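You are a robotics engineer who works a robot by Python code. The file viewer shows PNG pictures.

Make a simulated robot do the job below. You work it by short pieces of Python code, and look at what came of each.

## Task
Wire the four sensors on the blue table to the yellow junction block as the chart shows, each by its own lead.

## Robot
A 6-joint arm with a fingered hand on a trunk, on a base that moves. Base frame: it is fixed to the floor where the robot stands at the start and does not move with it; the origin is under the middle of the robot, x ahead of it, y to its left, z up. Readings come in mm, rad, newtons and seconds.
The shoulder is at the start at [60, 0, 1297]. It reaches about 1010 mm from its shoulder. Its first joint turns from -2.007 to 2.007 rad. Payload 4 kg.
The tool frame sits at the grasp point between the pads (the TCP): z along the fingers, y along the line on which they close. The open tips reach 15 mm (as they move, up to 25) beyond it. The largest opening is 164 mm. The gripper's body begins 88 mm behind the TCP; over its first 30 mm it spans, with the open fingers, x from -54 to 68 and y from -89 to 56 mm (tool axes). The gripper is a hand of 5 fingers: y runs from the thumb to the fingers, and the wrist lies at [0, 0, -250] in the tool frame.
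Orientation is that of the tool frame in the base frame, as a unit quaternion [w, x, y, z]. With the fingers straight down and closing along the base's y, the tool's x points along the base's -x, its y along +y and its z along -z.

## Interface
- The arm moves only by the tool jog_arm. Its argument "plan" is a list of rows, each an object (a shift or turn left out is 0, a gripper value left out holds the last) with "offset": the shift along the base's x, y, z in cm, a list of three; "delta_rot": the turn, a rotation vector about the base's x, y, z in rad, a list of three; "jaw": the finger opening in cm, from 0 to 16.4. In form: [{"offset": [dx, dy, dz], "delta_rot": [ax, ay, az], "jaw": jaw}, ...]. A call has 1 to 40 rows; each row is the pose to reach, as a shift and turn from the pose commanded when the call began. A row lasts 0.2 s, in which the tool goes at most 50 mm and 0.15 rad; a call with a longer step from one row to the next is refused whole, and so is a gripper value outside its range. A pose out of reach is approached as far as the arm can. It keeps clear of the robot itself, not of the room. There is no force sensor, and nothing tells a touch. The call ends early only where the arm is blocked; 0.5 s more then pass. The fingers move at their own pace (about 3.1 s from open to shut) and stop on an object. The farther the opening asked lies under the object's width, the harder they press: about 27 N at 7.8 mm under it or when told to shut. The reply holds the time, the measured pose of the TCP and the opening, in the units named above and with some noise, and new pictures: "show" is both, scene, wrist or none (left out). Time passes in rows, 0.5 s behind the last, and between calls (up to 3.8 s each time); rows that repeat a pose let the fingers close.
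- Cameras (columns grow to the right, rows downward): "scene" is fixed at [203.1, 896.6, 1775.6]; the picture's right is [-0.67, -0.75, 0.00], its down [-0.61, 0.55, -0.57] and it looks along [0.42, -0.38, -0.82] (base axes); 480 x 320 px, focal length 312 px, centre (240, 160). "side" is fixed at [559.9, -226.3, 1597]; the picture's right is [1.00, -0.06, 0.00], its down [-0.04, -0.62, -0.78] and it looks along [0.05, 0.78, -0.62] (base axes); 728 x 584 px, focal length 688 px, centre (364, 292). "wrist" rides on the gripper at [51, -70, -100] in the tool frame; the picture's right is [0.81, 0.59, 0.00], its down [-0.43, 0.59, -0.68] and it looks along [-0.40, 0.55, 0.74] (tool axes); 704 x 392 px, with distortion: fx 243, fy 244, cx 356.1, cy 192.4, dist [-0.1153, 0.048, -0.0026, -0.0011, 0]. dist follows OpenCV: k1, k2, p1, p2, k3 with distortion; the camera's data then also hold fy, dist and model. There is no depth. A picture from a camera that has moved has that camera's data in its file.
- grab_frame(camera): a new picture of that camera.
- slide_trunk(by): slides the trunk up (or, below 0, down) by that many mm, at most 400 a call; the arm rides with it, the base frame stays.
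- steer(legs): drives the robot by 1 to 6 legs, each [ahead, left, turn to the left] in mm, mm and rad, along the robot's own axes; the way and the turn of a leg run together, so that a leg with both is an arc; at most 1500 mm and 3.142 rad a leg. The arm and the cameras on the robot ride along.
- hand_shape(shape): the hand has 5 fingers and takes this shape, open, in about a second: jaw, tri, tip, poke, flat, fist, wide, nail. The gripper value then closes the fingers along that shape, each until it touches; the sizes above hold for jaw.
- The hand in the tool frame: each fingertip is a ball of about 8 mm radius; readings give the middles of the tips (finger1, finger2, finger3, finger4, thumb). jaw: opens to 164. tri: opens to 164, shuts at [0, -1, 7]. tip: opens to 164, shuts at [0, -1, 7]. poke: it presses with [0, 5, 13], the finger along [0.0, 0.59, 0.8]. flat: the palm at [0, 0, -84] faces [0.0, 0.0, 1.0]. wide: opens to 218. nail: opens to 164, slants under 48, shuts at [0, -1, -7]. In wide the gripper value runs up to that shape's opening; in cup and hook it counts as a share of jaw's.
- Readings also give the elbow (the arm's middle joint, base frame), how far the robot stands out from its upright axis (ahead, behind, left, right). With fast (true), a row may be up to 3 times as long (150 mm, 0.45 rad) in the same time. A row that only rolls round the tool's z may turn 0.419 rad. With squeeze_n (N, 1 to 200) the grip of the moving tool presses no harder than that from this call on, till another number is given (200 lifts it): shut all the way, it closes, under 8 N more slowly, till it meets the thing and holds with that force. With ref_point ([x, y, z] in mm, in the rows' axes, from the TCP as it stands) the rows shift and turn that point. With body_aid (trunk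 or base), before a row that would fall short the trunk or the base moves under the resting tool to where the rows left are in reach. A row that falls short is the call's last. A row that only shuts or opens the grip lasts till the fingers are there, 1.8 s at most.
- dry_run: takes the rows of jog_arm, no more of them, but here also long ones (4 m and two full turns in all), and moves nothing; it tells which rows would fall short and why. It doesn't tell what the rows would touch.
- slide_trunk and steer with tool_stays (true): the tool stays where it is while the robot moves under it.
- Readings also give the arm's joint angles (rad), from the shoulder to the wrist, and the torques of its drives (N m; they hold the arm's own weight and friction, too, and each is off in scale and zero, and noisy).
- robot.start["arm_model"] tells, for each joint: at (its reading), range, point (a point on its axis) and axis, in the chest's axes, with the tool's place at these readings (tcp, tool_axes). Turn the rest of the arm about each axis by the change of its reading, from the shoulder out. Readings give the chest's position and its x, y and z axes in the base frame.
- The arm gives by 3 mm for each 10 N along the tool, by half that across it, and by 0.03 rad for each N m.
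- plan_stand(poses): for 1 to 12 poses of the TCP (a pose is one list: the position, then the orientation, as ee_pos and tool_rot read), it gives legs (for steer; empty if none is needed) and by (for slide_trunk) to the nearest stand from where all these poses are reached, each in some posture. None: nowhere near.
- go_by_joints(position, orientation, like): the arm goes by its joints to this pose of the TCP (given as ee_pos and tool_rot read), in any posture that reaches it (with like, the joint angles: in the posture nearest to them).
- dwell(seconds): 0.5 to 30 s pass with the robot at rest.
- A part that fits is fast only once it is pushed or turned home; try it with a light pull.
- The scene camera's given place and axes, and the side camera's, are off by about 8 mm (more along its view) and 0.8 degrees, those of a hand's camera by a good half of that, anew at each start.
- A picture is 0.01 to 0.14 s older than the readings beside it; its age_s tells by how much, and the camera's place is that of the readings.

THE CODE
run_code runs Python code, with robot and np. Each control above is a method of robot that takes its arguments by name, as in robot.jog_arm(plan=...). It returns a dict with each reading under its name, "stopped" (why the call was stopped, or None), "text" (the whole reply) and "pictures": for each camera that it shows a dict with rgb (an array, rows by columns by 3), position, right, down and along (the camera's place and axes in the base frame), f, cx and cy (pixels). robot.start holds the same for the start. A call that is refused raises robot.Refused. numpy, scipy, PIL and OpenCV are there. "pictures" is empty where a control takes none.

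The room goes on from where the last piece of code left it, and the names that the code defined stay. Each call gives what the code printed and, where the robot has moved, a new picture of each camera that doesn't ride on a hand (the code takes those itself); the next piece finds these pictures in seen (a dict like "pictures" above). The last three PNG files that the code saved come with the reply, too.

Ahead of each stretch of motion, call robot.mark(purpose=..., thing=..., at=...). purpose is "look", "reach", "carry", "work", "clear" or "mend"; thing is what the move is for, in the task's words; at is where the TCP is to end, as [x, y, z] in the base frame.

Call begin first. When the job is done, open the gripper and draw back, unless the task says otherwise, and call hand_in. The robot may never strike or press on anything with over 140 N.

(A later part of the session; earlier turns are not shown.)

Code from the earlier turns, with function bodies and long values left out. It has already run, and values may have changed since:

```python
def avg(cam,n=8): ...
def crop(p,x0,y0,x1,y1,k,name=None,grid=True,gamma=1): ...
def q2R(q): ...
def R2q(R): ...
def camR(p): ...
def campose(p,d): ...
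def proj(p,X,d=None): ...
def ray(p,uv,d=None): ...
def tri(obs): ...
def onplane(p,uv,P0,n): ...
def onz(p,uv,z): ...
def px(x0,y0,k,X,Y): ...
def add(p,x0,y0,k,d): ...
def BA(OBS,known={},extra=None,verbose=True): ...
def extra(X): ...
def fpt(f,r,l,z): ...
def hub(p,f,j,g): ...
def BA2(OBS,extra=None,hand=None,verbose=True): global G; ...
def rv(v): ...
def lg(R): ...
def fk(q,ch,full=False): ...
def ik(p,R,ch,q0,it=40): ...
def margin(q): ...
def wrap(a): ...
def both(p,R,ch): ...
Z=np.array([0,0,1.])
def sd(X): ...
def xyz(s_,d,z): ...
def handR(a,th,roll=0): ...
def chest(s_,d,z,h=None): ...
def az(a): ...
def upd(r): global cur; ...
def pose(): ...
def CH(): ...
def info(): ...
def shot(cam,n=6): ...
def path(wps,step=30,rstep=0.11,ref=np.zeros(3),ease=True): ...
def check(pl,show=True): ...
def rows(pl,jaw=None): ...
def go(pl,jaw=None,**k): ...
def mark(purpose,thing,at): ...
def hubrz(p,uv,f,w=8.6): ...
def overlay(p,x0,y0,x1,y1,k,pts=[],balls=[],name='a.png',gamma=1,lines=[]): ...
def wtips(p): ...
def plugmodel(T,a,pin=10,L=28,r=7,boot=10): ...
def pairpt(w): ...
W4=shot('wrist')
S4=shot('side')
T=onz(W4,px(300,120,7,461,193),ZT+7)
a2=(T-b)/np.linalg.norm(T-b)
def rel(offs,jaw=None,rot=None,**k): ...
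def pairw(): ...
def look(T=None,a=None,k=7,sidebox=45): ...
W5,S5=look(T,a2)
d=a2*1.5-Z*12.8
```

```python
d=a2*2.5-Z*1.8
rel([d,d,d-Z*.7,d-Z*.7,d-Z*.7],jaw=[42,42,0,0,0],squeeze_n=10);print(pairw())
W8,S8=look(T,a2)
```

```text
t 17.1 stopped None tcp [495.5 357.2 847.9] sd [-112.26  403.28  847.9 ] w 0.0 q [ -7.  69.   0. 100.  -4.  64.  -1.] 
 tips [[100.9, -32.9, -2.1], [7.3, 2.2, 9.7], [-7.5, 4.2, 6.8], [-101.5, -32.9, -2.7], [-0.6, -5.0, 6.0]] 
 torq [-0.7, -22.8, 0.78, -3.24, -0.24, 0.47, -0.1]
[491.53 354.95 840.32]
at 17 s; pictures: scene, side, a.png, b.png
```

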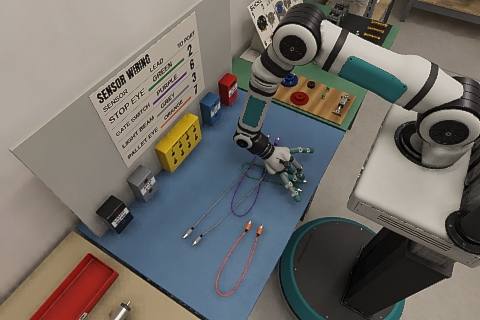

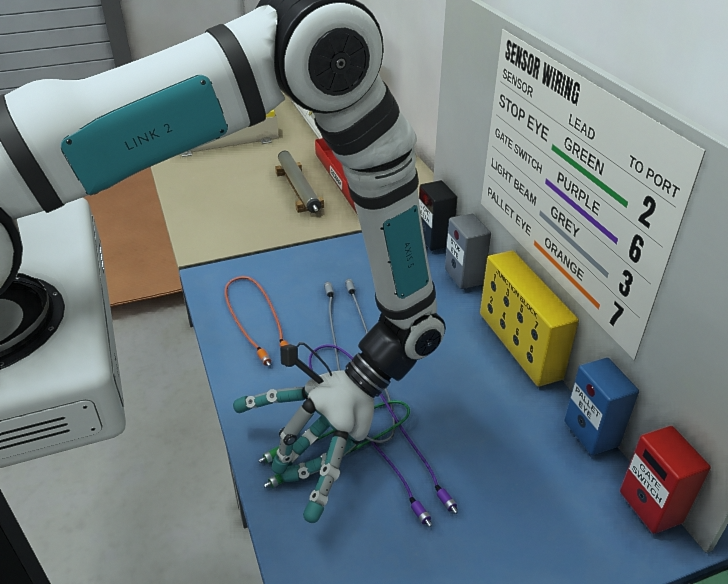

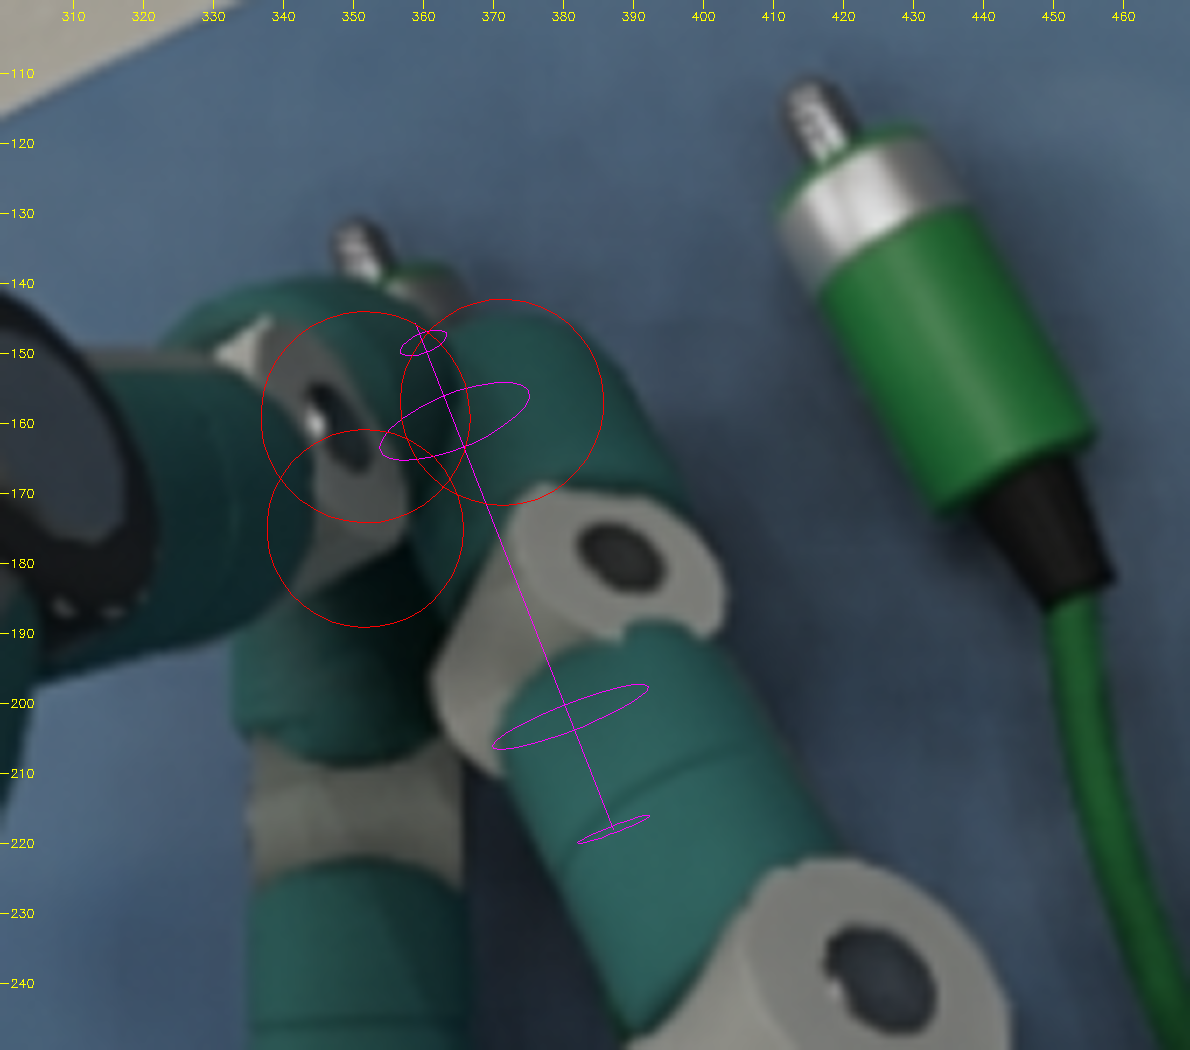

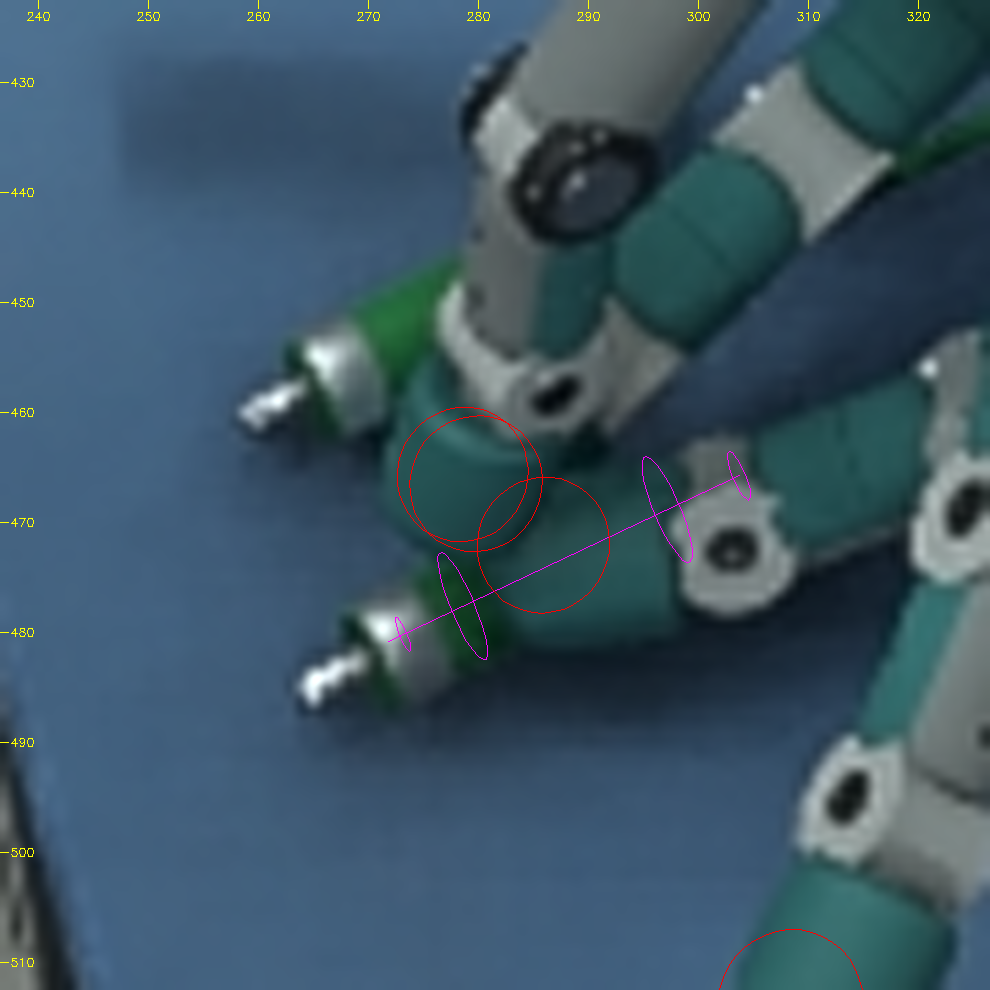

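```python
T=T+12*a2
d=a2*10+Z*14
mark('mend','green lead',pose()[0]+d)
rel([Z*7,Z*12+a2*3,Z*14+a2*7,d,d],jaw=[42]*5);print(pairw())
W9,S9=look(T,a2)
```

```text
t 18.5 stopped None tcp [487.7 351.  861.9] sd [-115.91  412.55  861.9 ] w 41.4 q [ -7.  66.   0. 103.  -4.  63.  -1.] 
 tips [[111.8, -37.3, -10.6], [17.0, 23.0, 5.9], [-16.8, 22.2, 6.7], [-113.8, -37.2, -11.1], [0.7, -28.7, 6.9]] 
 torq [-0.65, -23.27, 0.65, -2.36, -0.09, 0.88, -0.09]
[495.47 355.36 840.2 ]
at 19 s; pictures: scene, side, a.png, b.png
```

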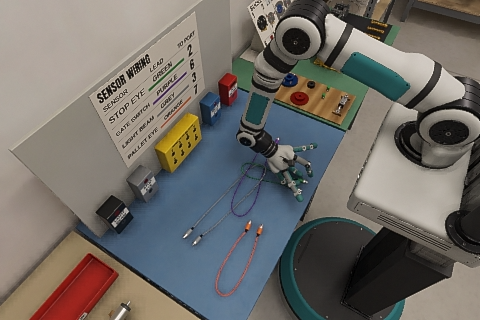

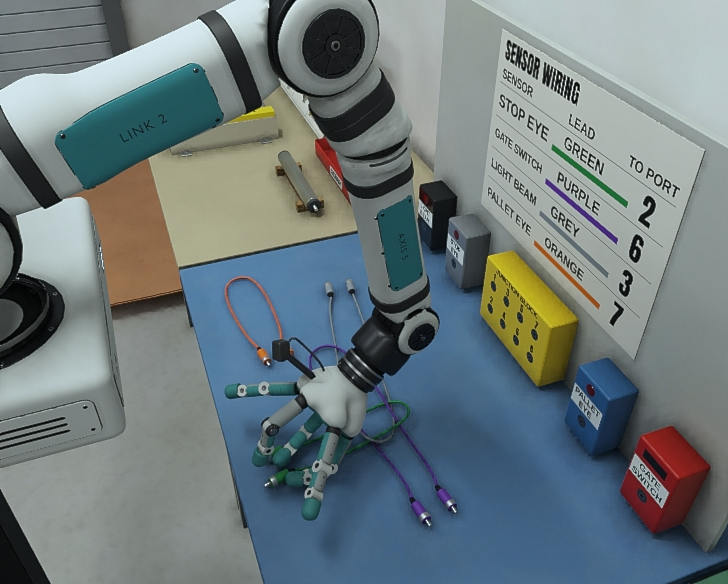

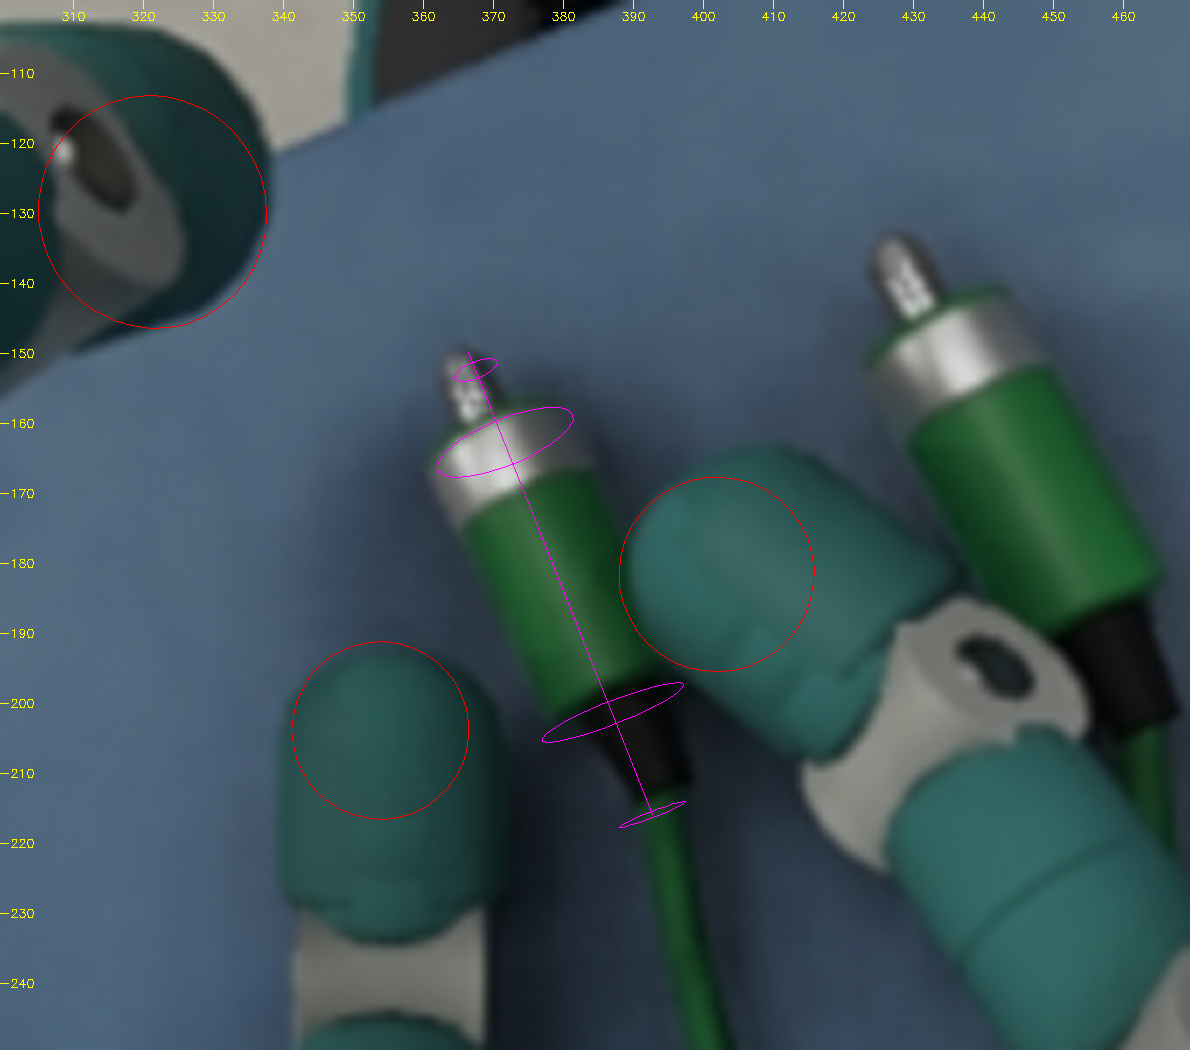

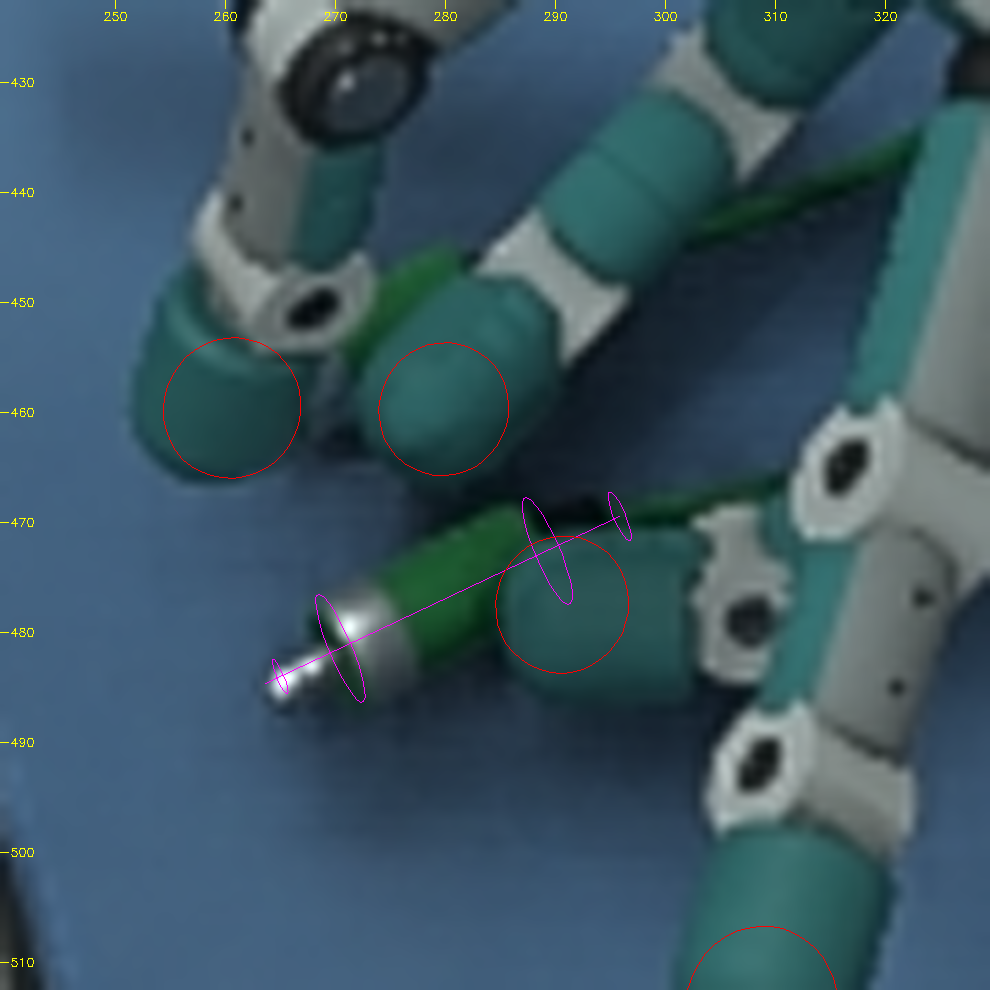

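```python
mark('reach','green lead',pose()[0]-Z*14.5)
rel([-Z*7,-Z*12,-Z*14.5,-Z*15.5,-Z*15.5],jaw=[42,42,42,35,35]);print(pairw())
Wa,Sa=look(T,a2)
```

```text
t 20.0 stopped None tcp [487.7 351.7 846.6] sd [-115.24  412.35  846.6 ] w 34.4 q [ -7.  68.   0. 102.  -4.  62.  -1.] 
 tips [[108.9, -34.7, -7.8], [12.3, 15.1, 4.2], [-12.6, 15.2, 3.5], [-109.7, -35.2, -7.0], [-0.4, -20.9, 3.2]] 
 torq [-0.98, -21.99, 0.88, -2.68, -0.02, -0.03, -0.1]
[493.29 354.61 832.29]
at 20 s; pictures: scene, side, a.png, b.png
```

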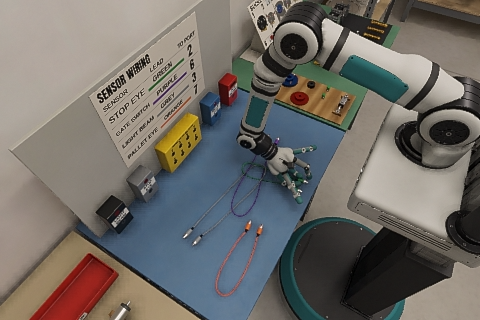

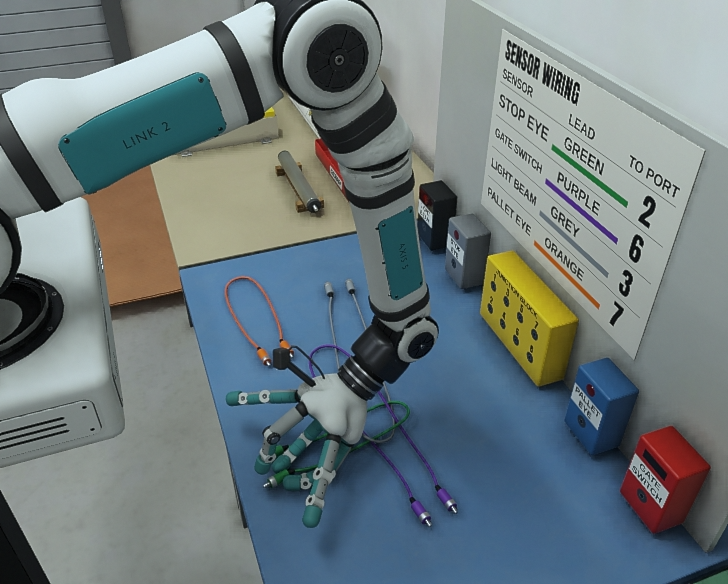

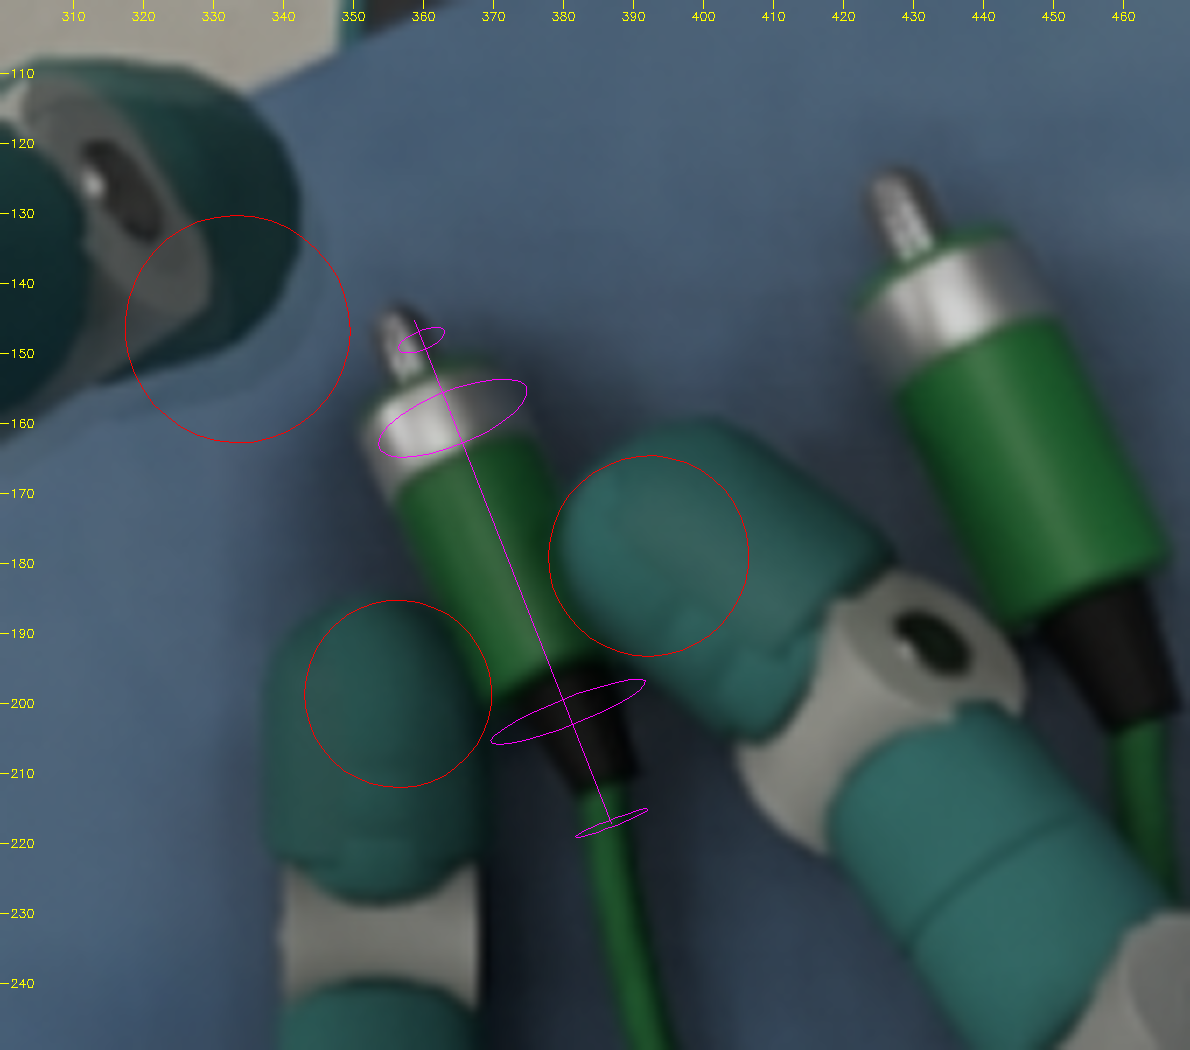

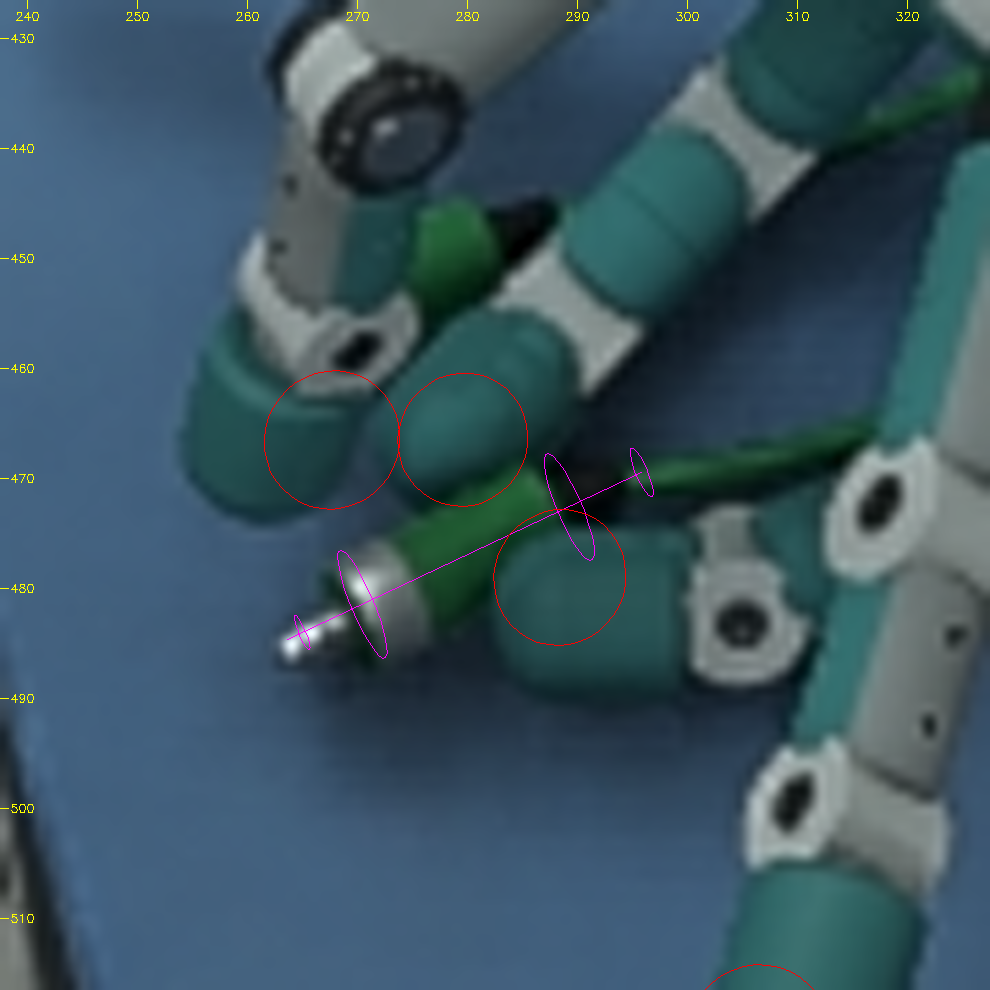

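```python
upd(robot.dwell(seconds=0.5));info();print(pairw())
Wb=shot('wrist',3)
overlay(Wb,300,100,470,250,7,balls=[(t,8) for t in wtips(Wb)],name='a.png')
```

```text
t 20.8 stopped None tcp [485.9 350.8 849.1] sd [-115.58  414.33  849.1 ] w 34.5 q [ -7.  68.   0. 102.  -4.  62.  -1.] 
 tips [[112.1, -36.7, -10.8], [13.5, 17.9, 7.0], [-14.0, 18.9, 6.0], [-112.8, -37.5, -10.8], [0.3, -26.3, 6.1]] 
 torq [-0.99, -21.27, 0.94, -4.99, -0.11, -1.6, -0.08]
[491.46 353.59 830.6 ]
at 21 s; pictures: scene, side, a.png
```

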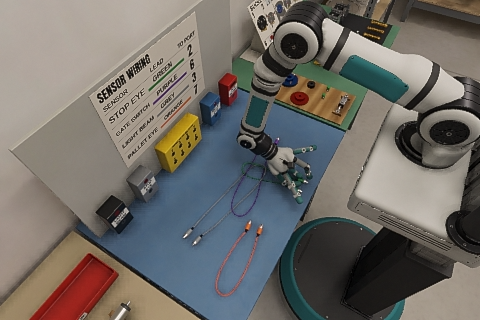

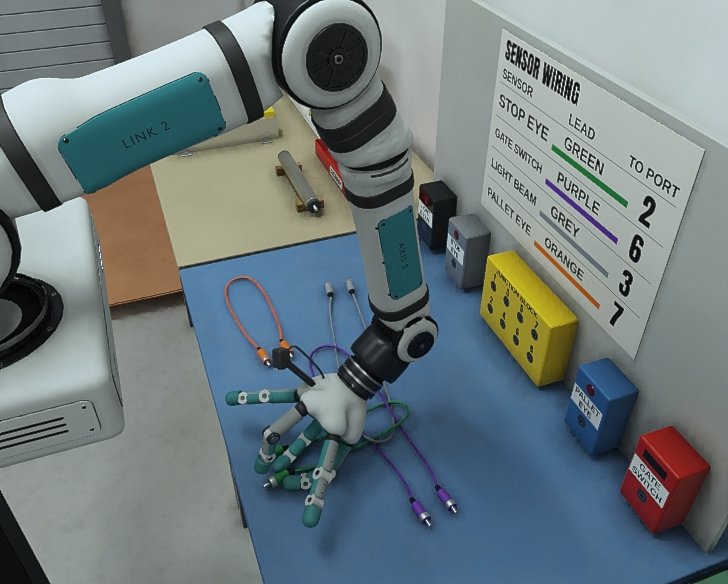

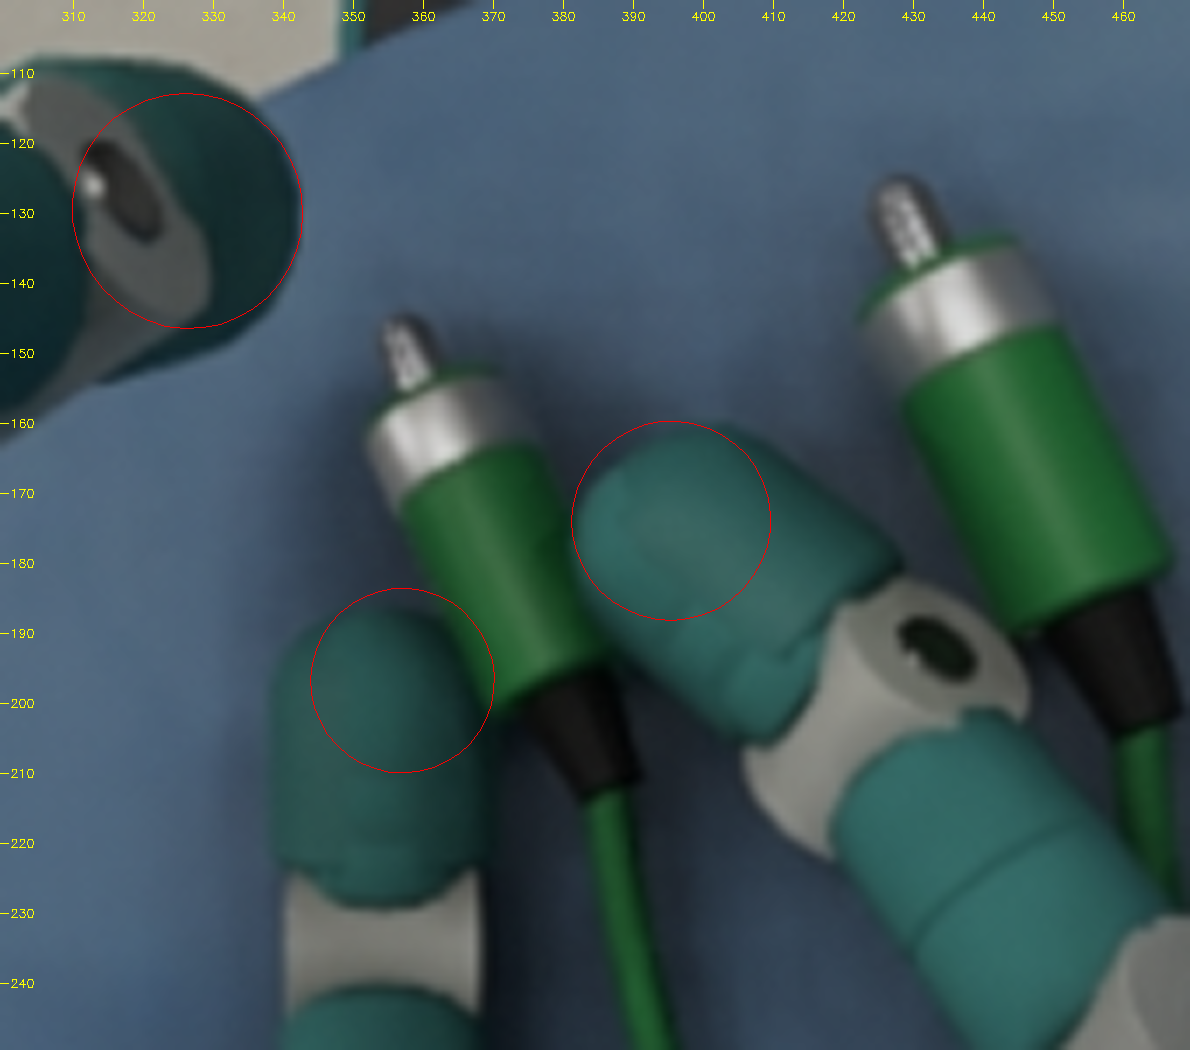

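```python
rel([Z*0,Z*.5,Z*.5,Z*.5,Z*.5],jaw=[30,26,26,26,26]);print(pairw())
Wb,Sb=look(T,a2)
upd(robot.dwell(seconds=0.5));info();print(pairw())
```

```text
t 22.7 stopped None tcp [486.6 351.3 847.2] sd [-115.3   413.52  847.2 ] w 25.6 q [ -7.  68.   0. 102.  -4.  62.  -1.] 
 tips [[111.4, -35.7, -10.1], [12.5, 15.6, 6.7], [-13.4, 16.3, 7.2], [-112.3, -37.1, -9.9], [0.2, -20.9, 6.0]] 
 torq [-0.99, -22.88, 0.85, -3.59, -0.04, -0.14, -0.06]
[490.62 353.02 830.35]
t 23.2 stopped None tcp [486.5 351.2 847.5] sd [-115.37  413.64  847.5 ] w 25.9 q [ -7.  68.   0. 102.  -4.  62.  -1.] 
 tips [[111.6, -36.0, -11.3], [12.5, 15.6, 6.7], [-13.4, 16.3, 7.2], [-113.4, -37.0, -11.1], [0.2, -20.9, 6.0]] 
 torq [-1.19, -22.41, 0.68, -3.94, 0.0, -0.45, -0.1]
[490.53 352.86 830.65]
at 23 s; pictures: scene, side, a.png, b.png
```

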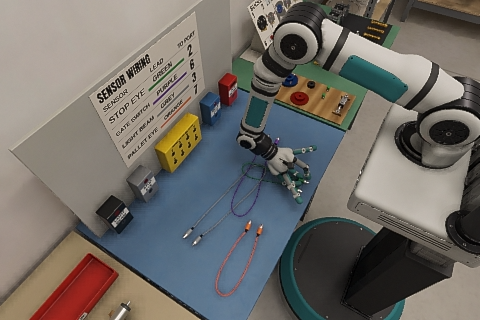

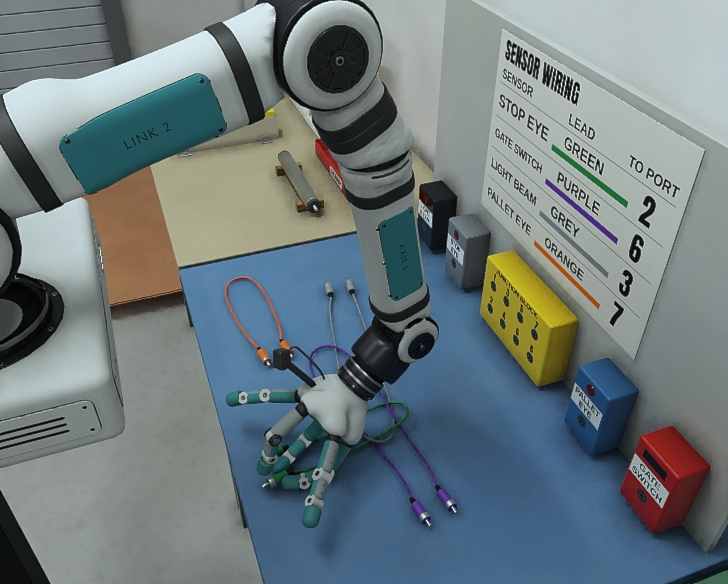

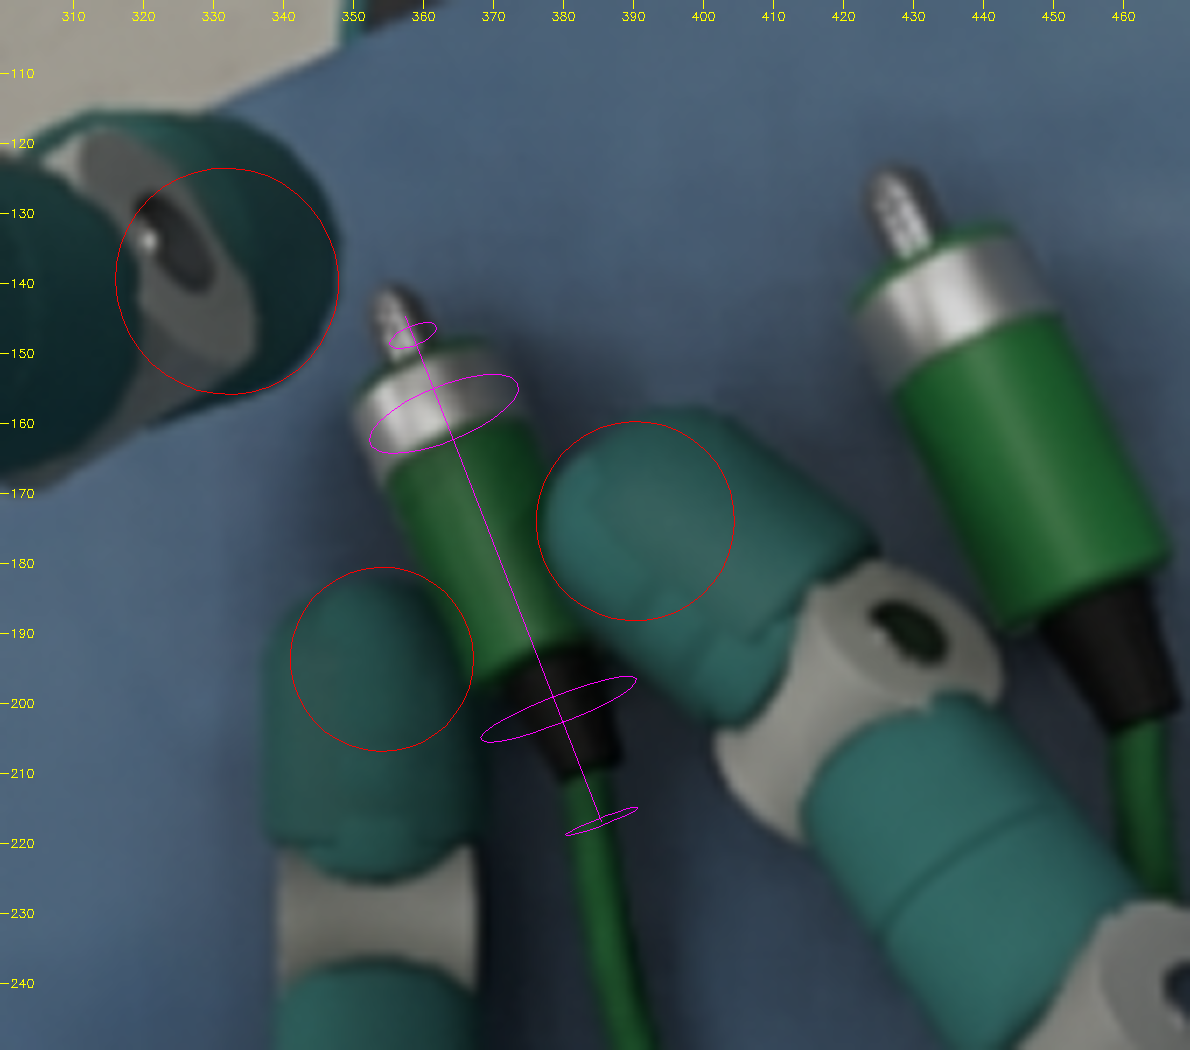

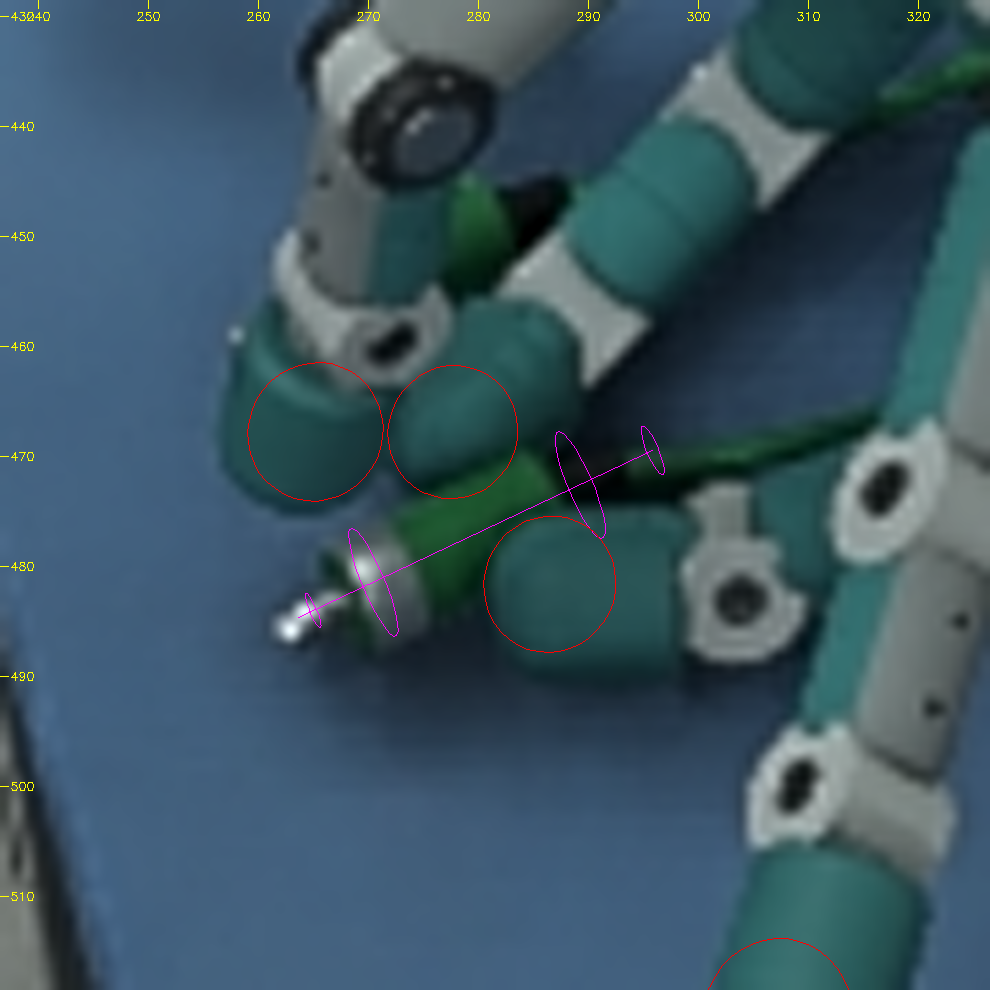

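```python
def sorg(S,box=45):
    e,R=S['pose'];t=S['tips'];u,v=proj(S,e+R@((t[1]+t[2])/2)).astype(int);return max(u-box,0),max(v-box,0)
ox,oy=sorg(Sb);print(ox,oy)
for wuv,suv in[((393,285),(280,633)),((589,775),(625,487))]:
    ob=[(Wb,px(300,100,7,*wuv)),(Sb,px(ox,oy,11,*suv))];X=tri(ob);print(X,[proj(p,X)-uv for p,uv in ob])
print(wtips(Wb))
overlay(Wb,330,130,420,220,13,name='a.png',gamma=.6)
```

```text
237 429
[463.68 338.66 827.33] [array([-0.05,  0.7 ]), array([-0.32, -0.05])]
[505.4  359.53 824.36] [array([-0.  , -0.03]), array([ 0.01, -0.  ])]
[[421.12 442.39 881.84]
 [484.42 364.39 830.82]
 [496.82 341.65 829.89]
 [527.04 245.36 882.22]
 [471.05 343.04 859.97]]
at 23 s; pictures: a.png
```

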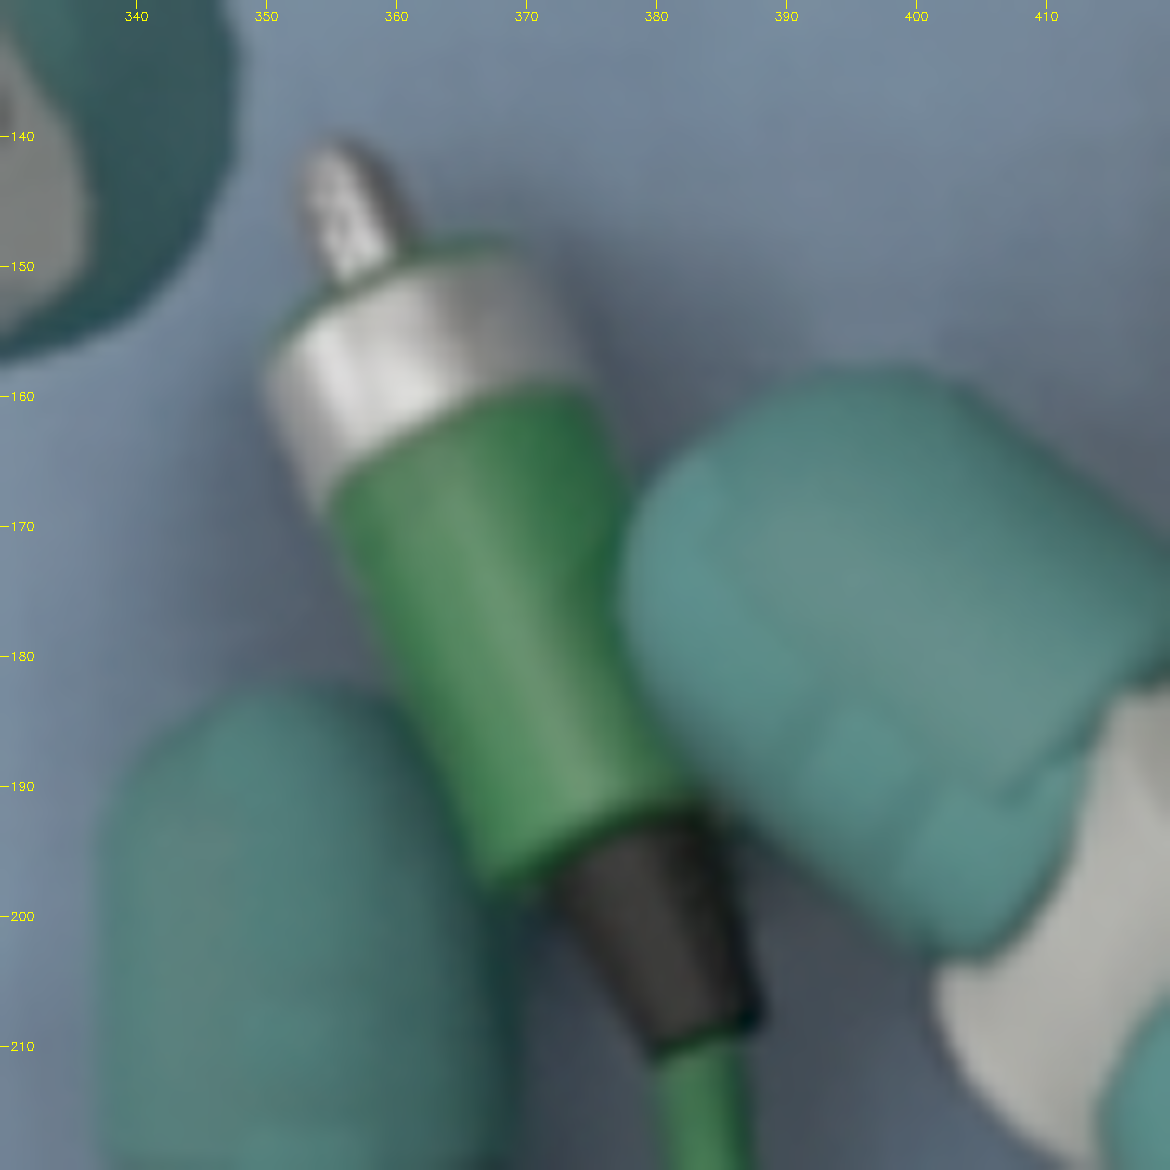

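```python
mark('carry','green lead',pose()[0]+Z*10)
rel([Z*0,Z*0,Z*0,Z*3,Z*7,Z*10],jaw=[21,16,16,16,16,16]);print(pairw())
Wc,Sc=look(T,a2);print(sorg(Sc))
```

```text
t 26.3 stopped None tcp [488.7 351.9 856.4] sd [-115.34  411.33  856.4 ] w 17.0 q [ -7.  67.   0. 103.  -4.  63.  -1.] 
 tips [[112.1, -36.7, -10.7], [12.4, 15.8, 8.0], [-12.1, 15.9, 7.7], [-111.9, -37.1, -10.4], [0.4, -16.3, 6.1]] 
 torq [-1.16, -23.27, 0.86, -2.38, 0.03, 1.02, -0.03]
[491.75 353.78 839.08]
(np.int64(237), np.int64(425))
at 26 s; pictures: scene, side, a.png, b.png
```

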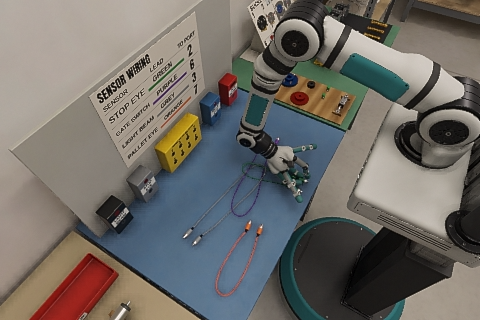

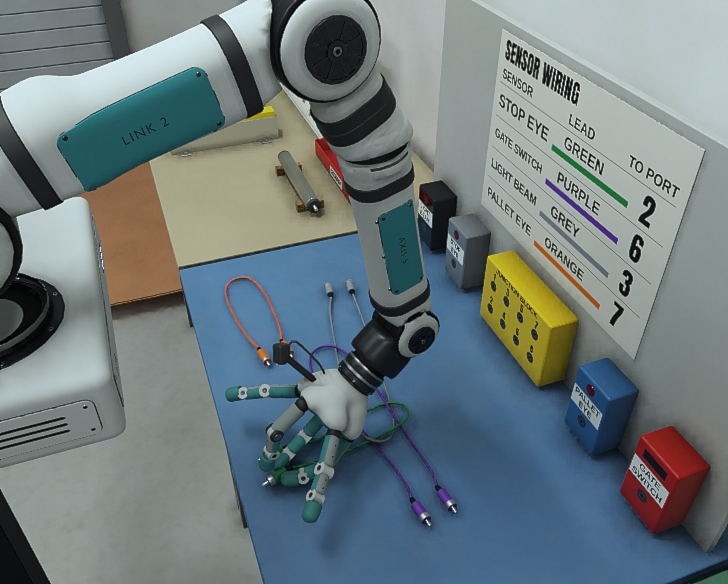

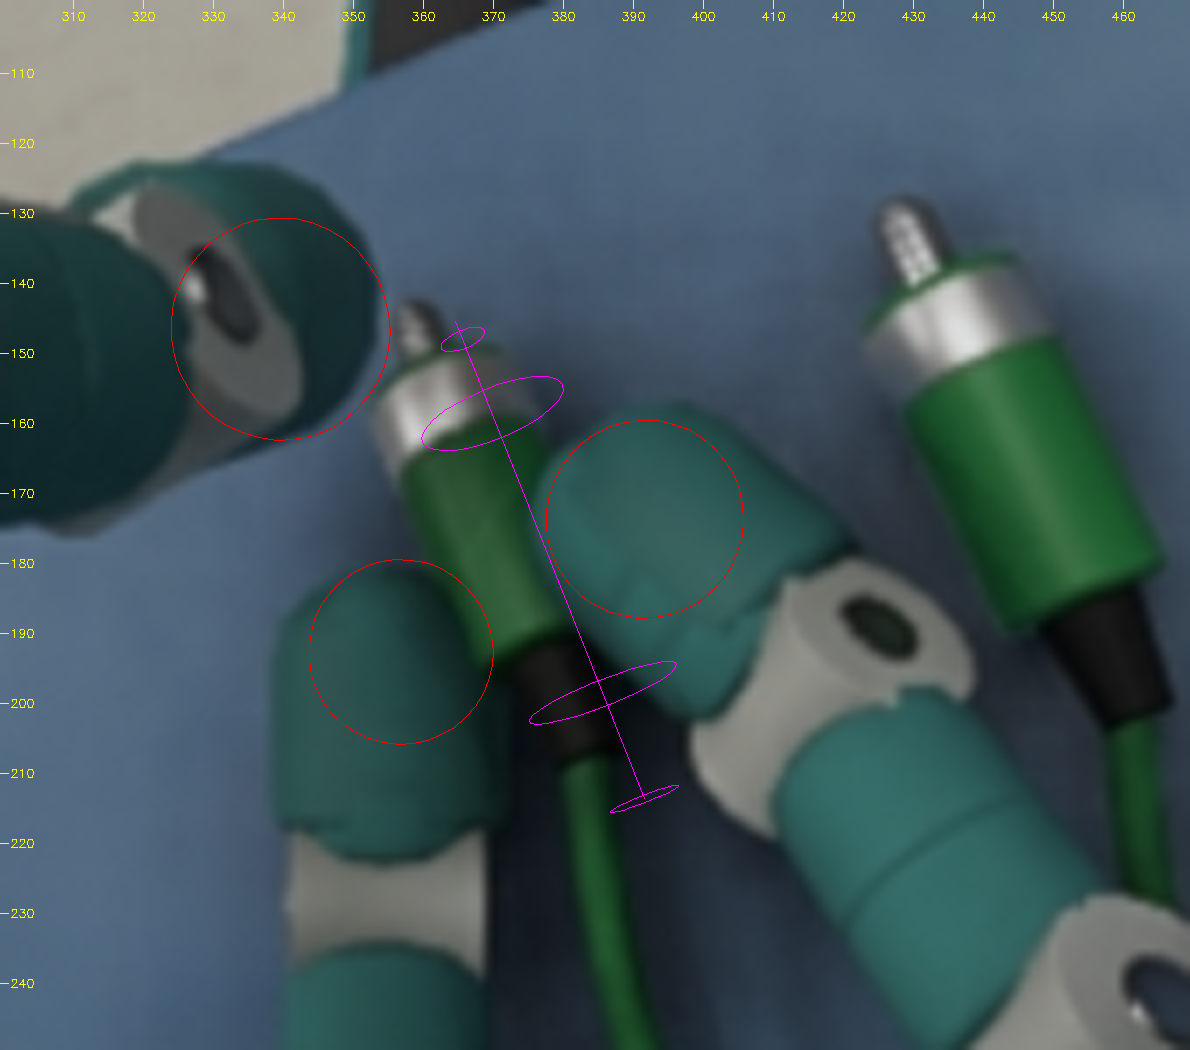

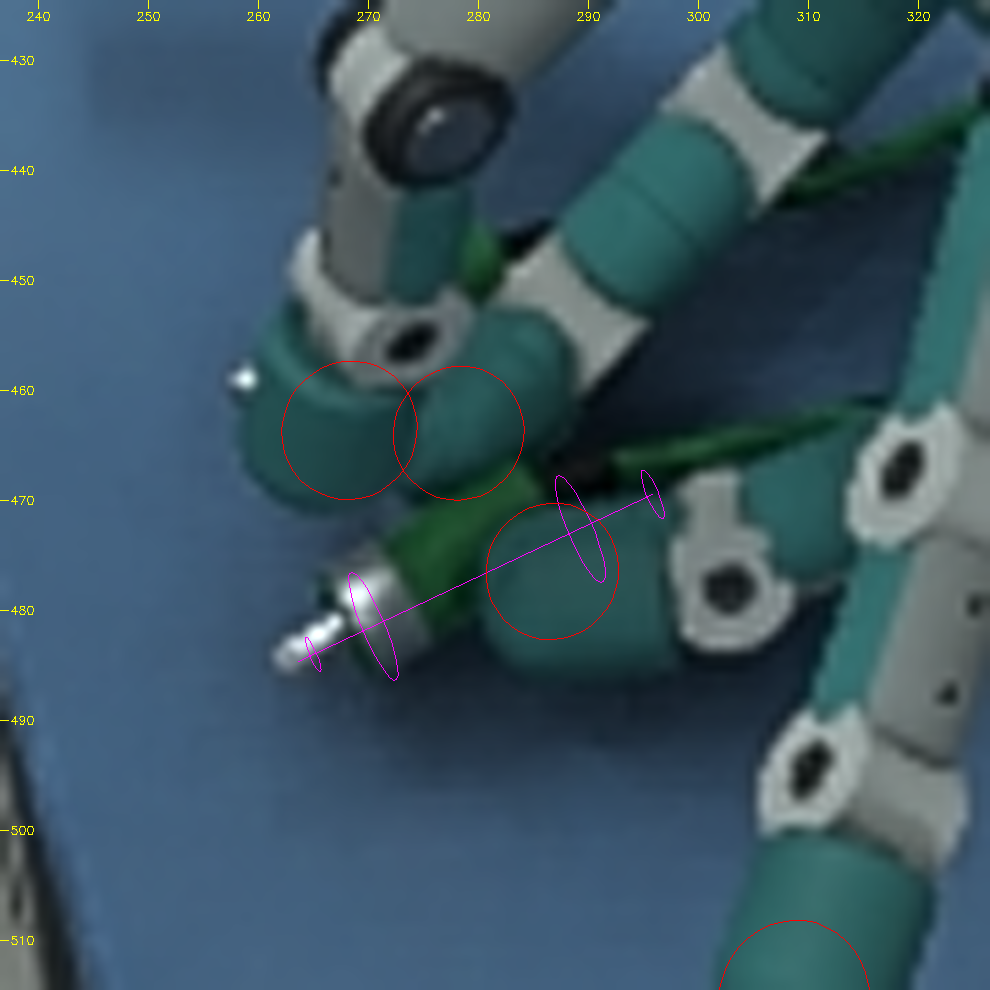

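```python
def inhand(W,S,wt,wb,st,sb,k=7,box=45,wo=(300,100)):
    ox,oy=sorg(S,box);X=[]
    for wuv,suv in[(wt,st),(wb,sb)]:
        ob=[(W,px(*wo,k,*wuv)),(S,px(ox,oy,11,*suv))];x=tri(ob);print(x,[proj(p,x)-uv for p,uv in ob]);X.append(x)
    e,R=W['pose'];a=X[0]-X[1];print('len',np.linalg.norm(a));a/=np.linalg.norm(a)
    Tt=R.T@(X[0]-e);at=R.T@a;t=W['tips'];m=(t[1]+t[2])/2
    print('tip in tool',Tt,'axis',at,'theta',np.degrees(np.arctan2(at[2],-at[1])),'yaw',np.degrees(np.arcsin(at[0])),'pinch behind tip',(Tt-m)@at,'off',(m-Tt)-((m-Tt)@at)*at)
    return Tt,at
Tt,at=inhand(Wc,Sc,(410,300),(585,755),(276,663),(612,467))
e,R=Wc['pose'];L=plugmodel(e+R@Tt,R@at)
overlay(Wc,330,130,420,220,11,lines=L,name='a.png',gamma=.6)
overlay(Sc,255,450,305,495,20,lines=L,name='b.png',gamma=.7)
```

```text
[464.54 337.4  831.53] [array([ 0.05, -0.73]), array([0.35, 0.05])]
[504.94 359.87 836.69] [array([-0.01, -0.63]), array([ 0.27, -0.04])]
len 46.51293635836508
tip in tool [-1.27  2.25 37.49] axis [-0.01 -0.52  0.85] theta 58.3467210434052 yaw -0.5766134157992371 pinch behind tip 32.3855591247612 off [ 1.09 -3.39 -2.08]
at 26 s; pictures: a.png, b.png
```

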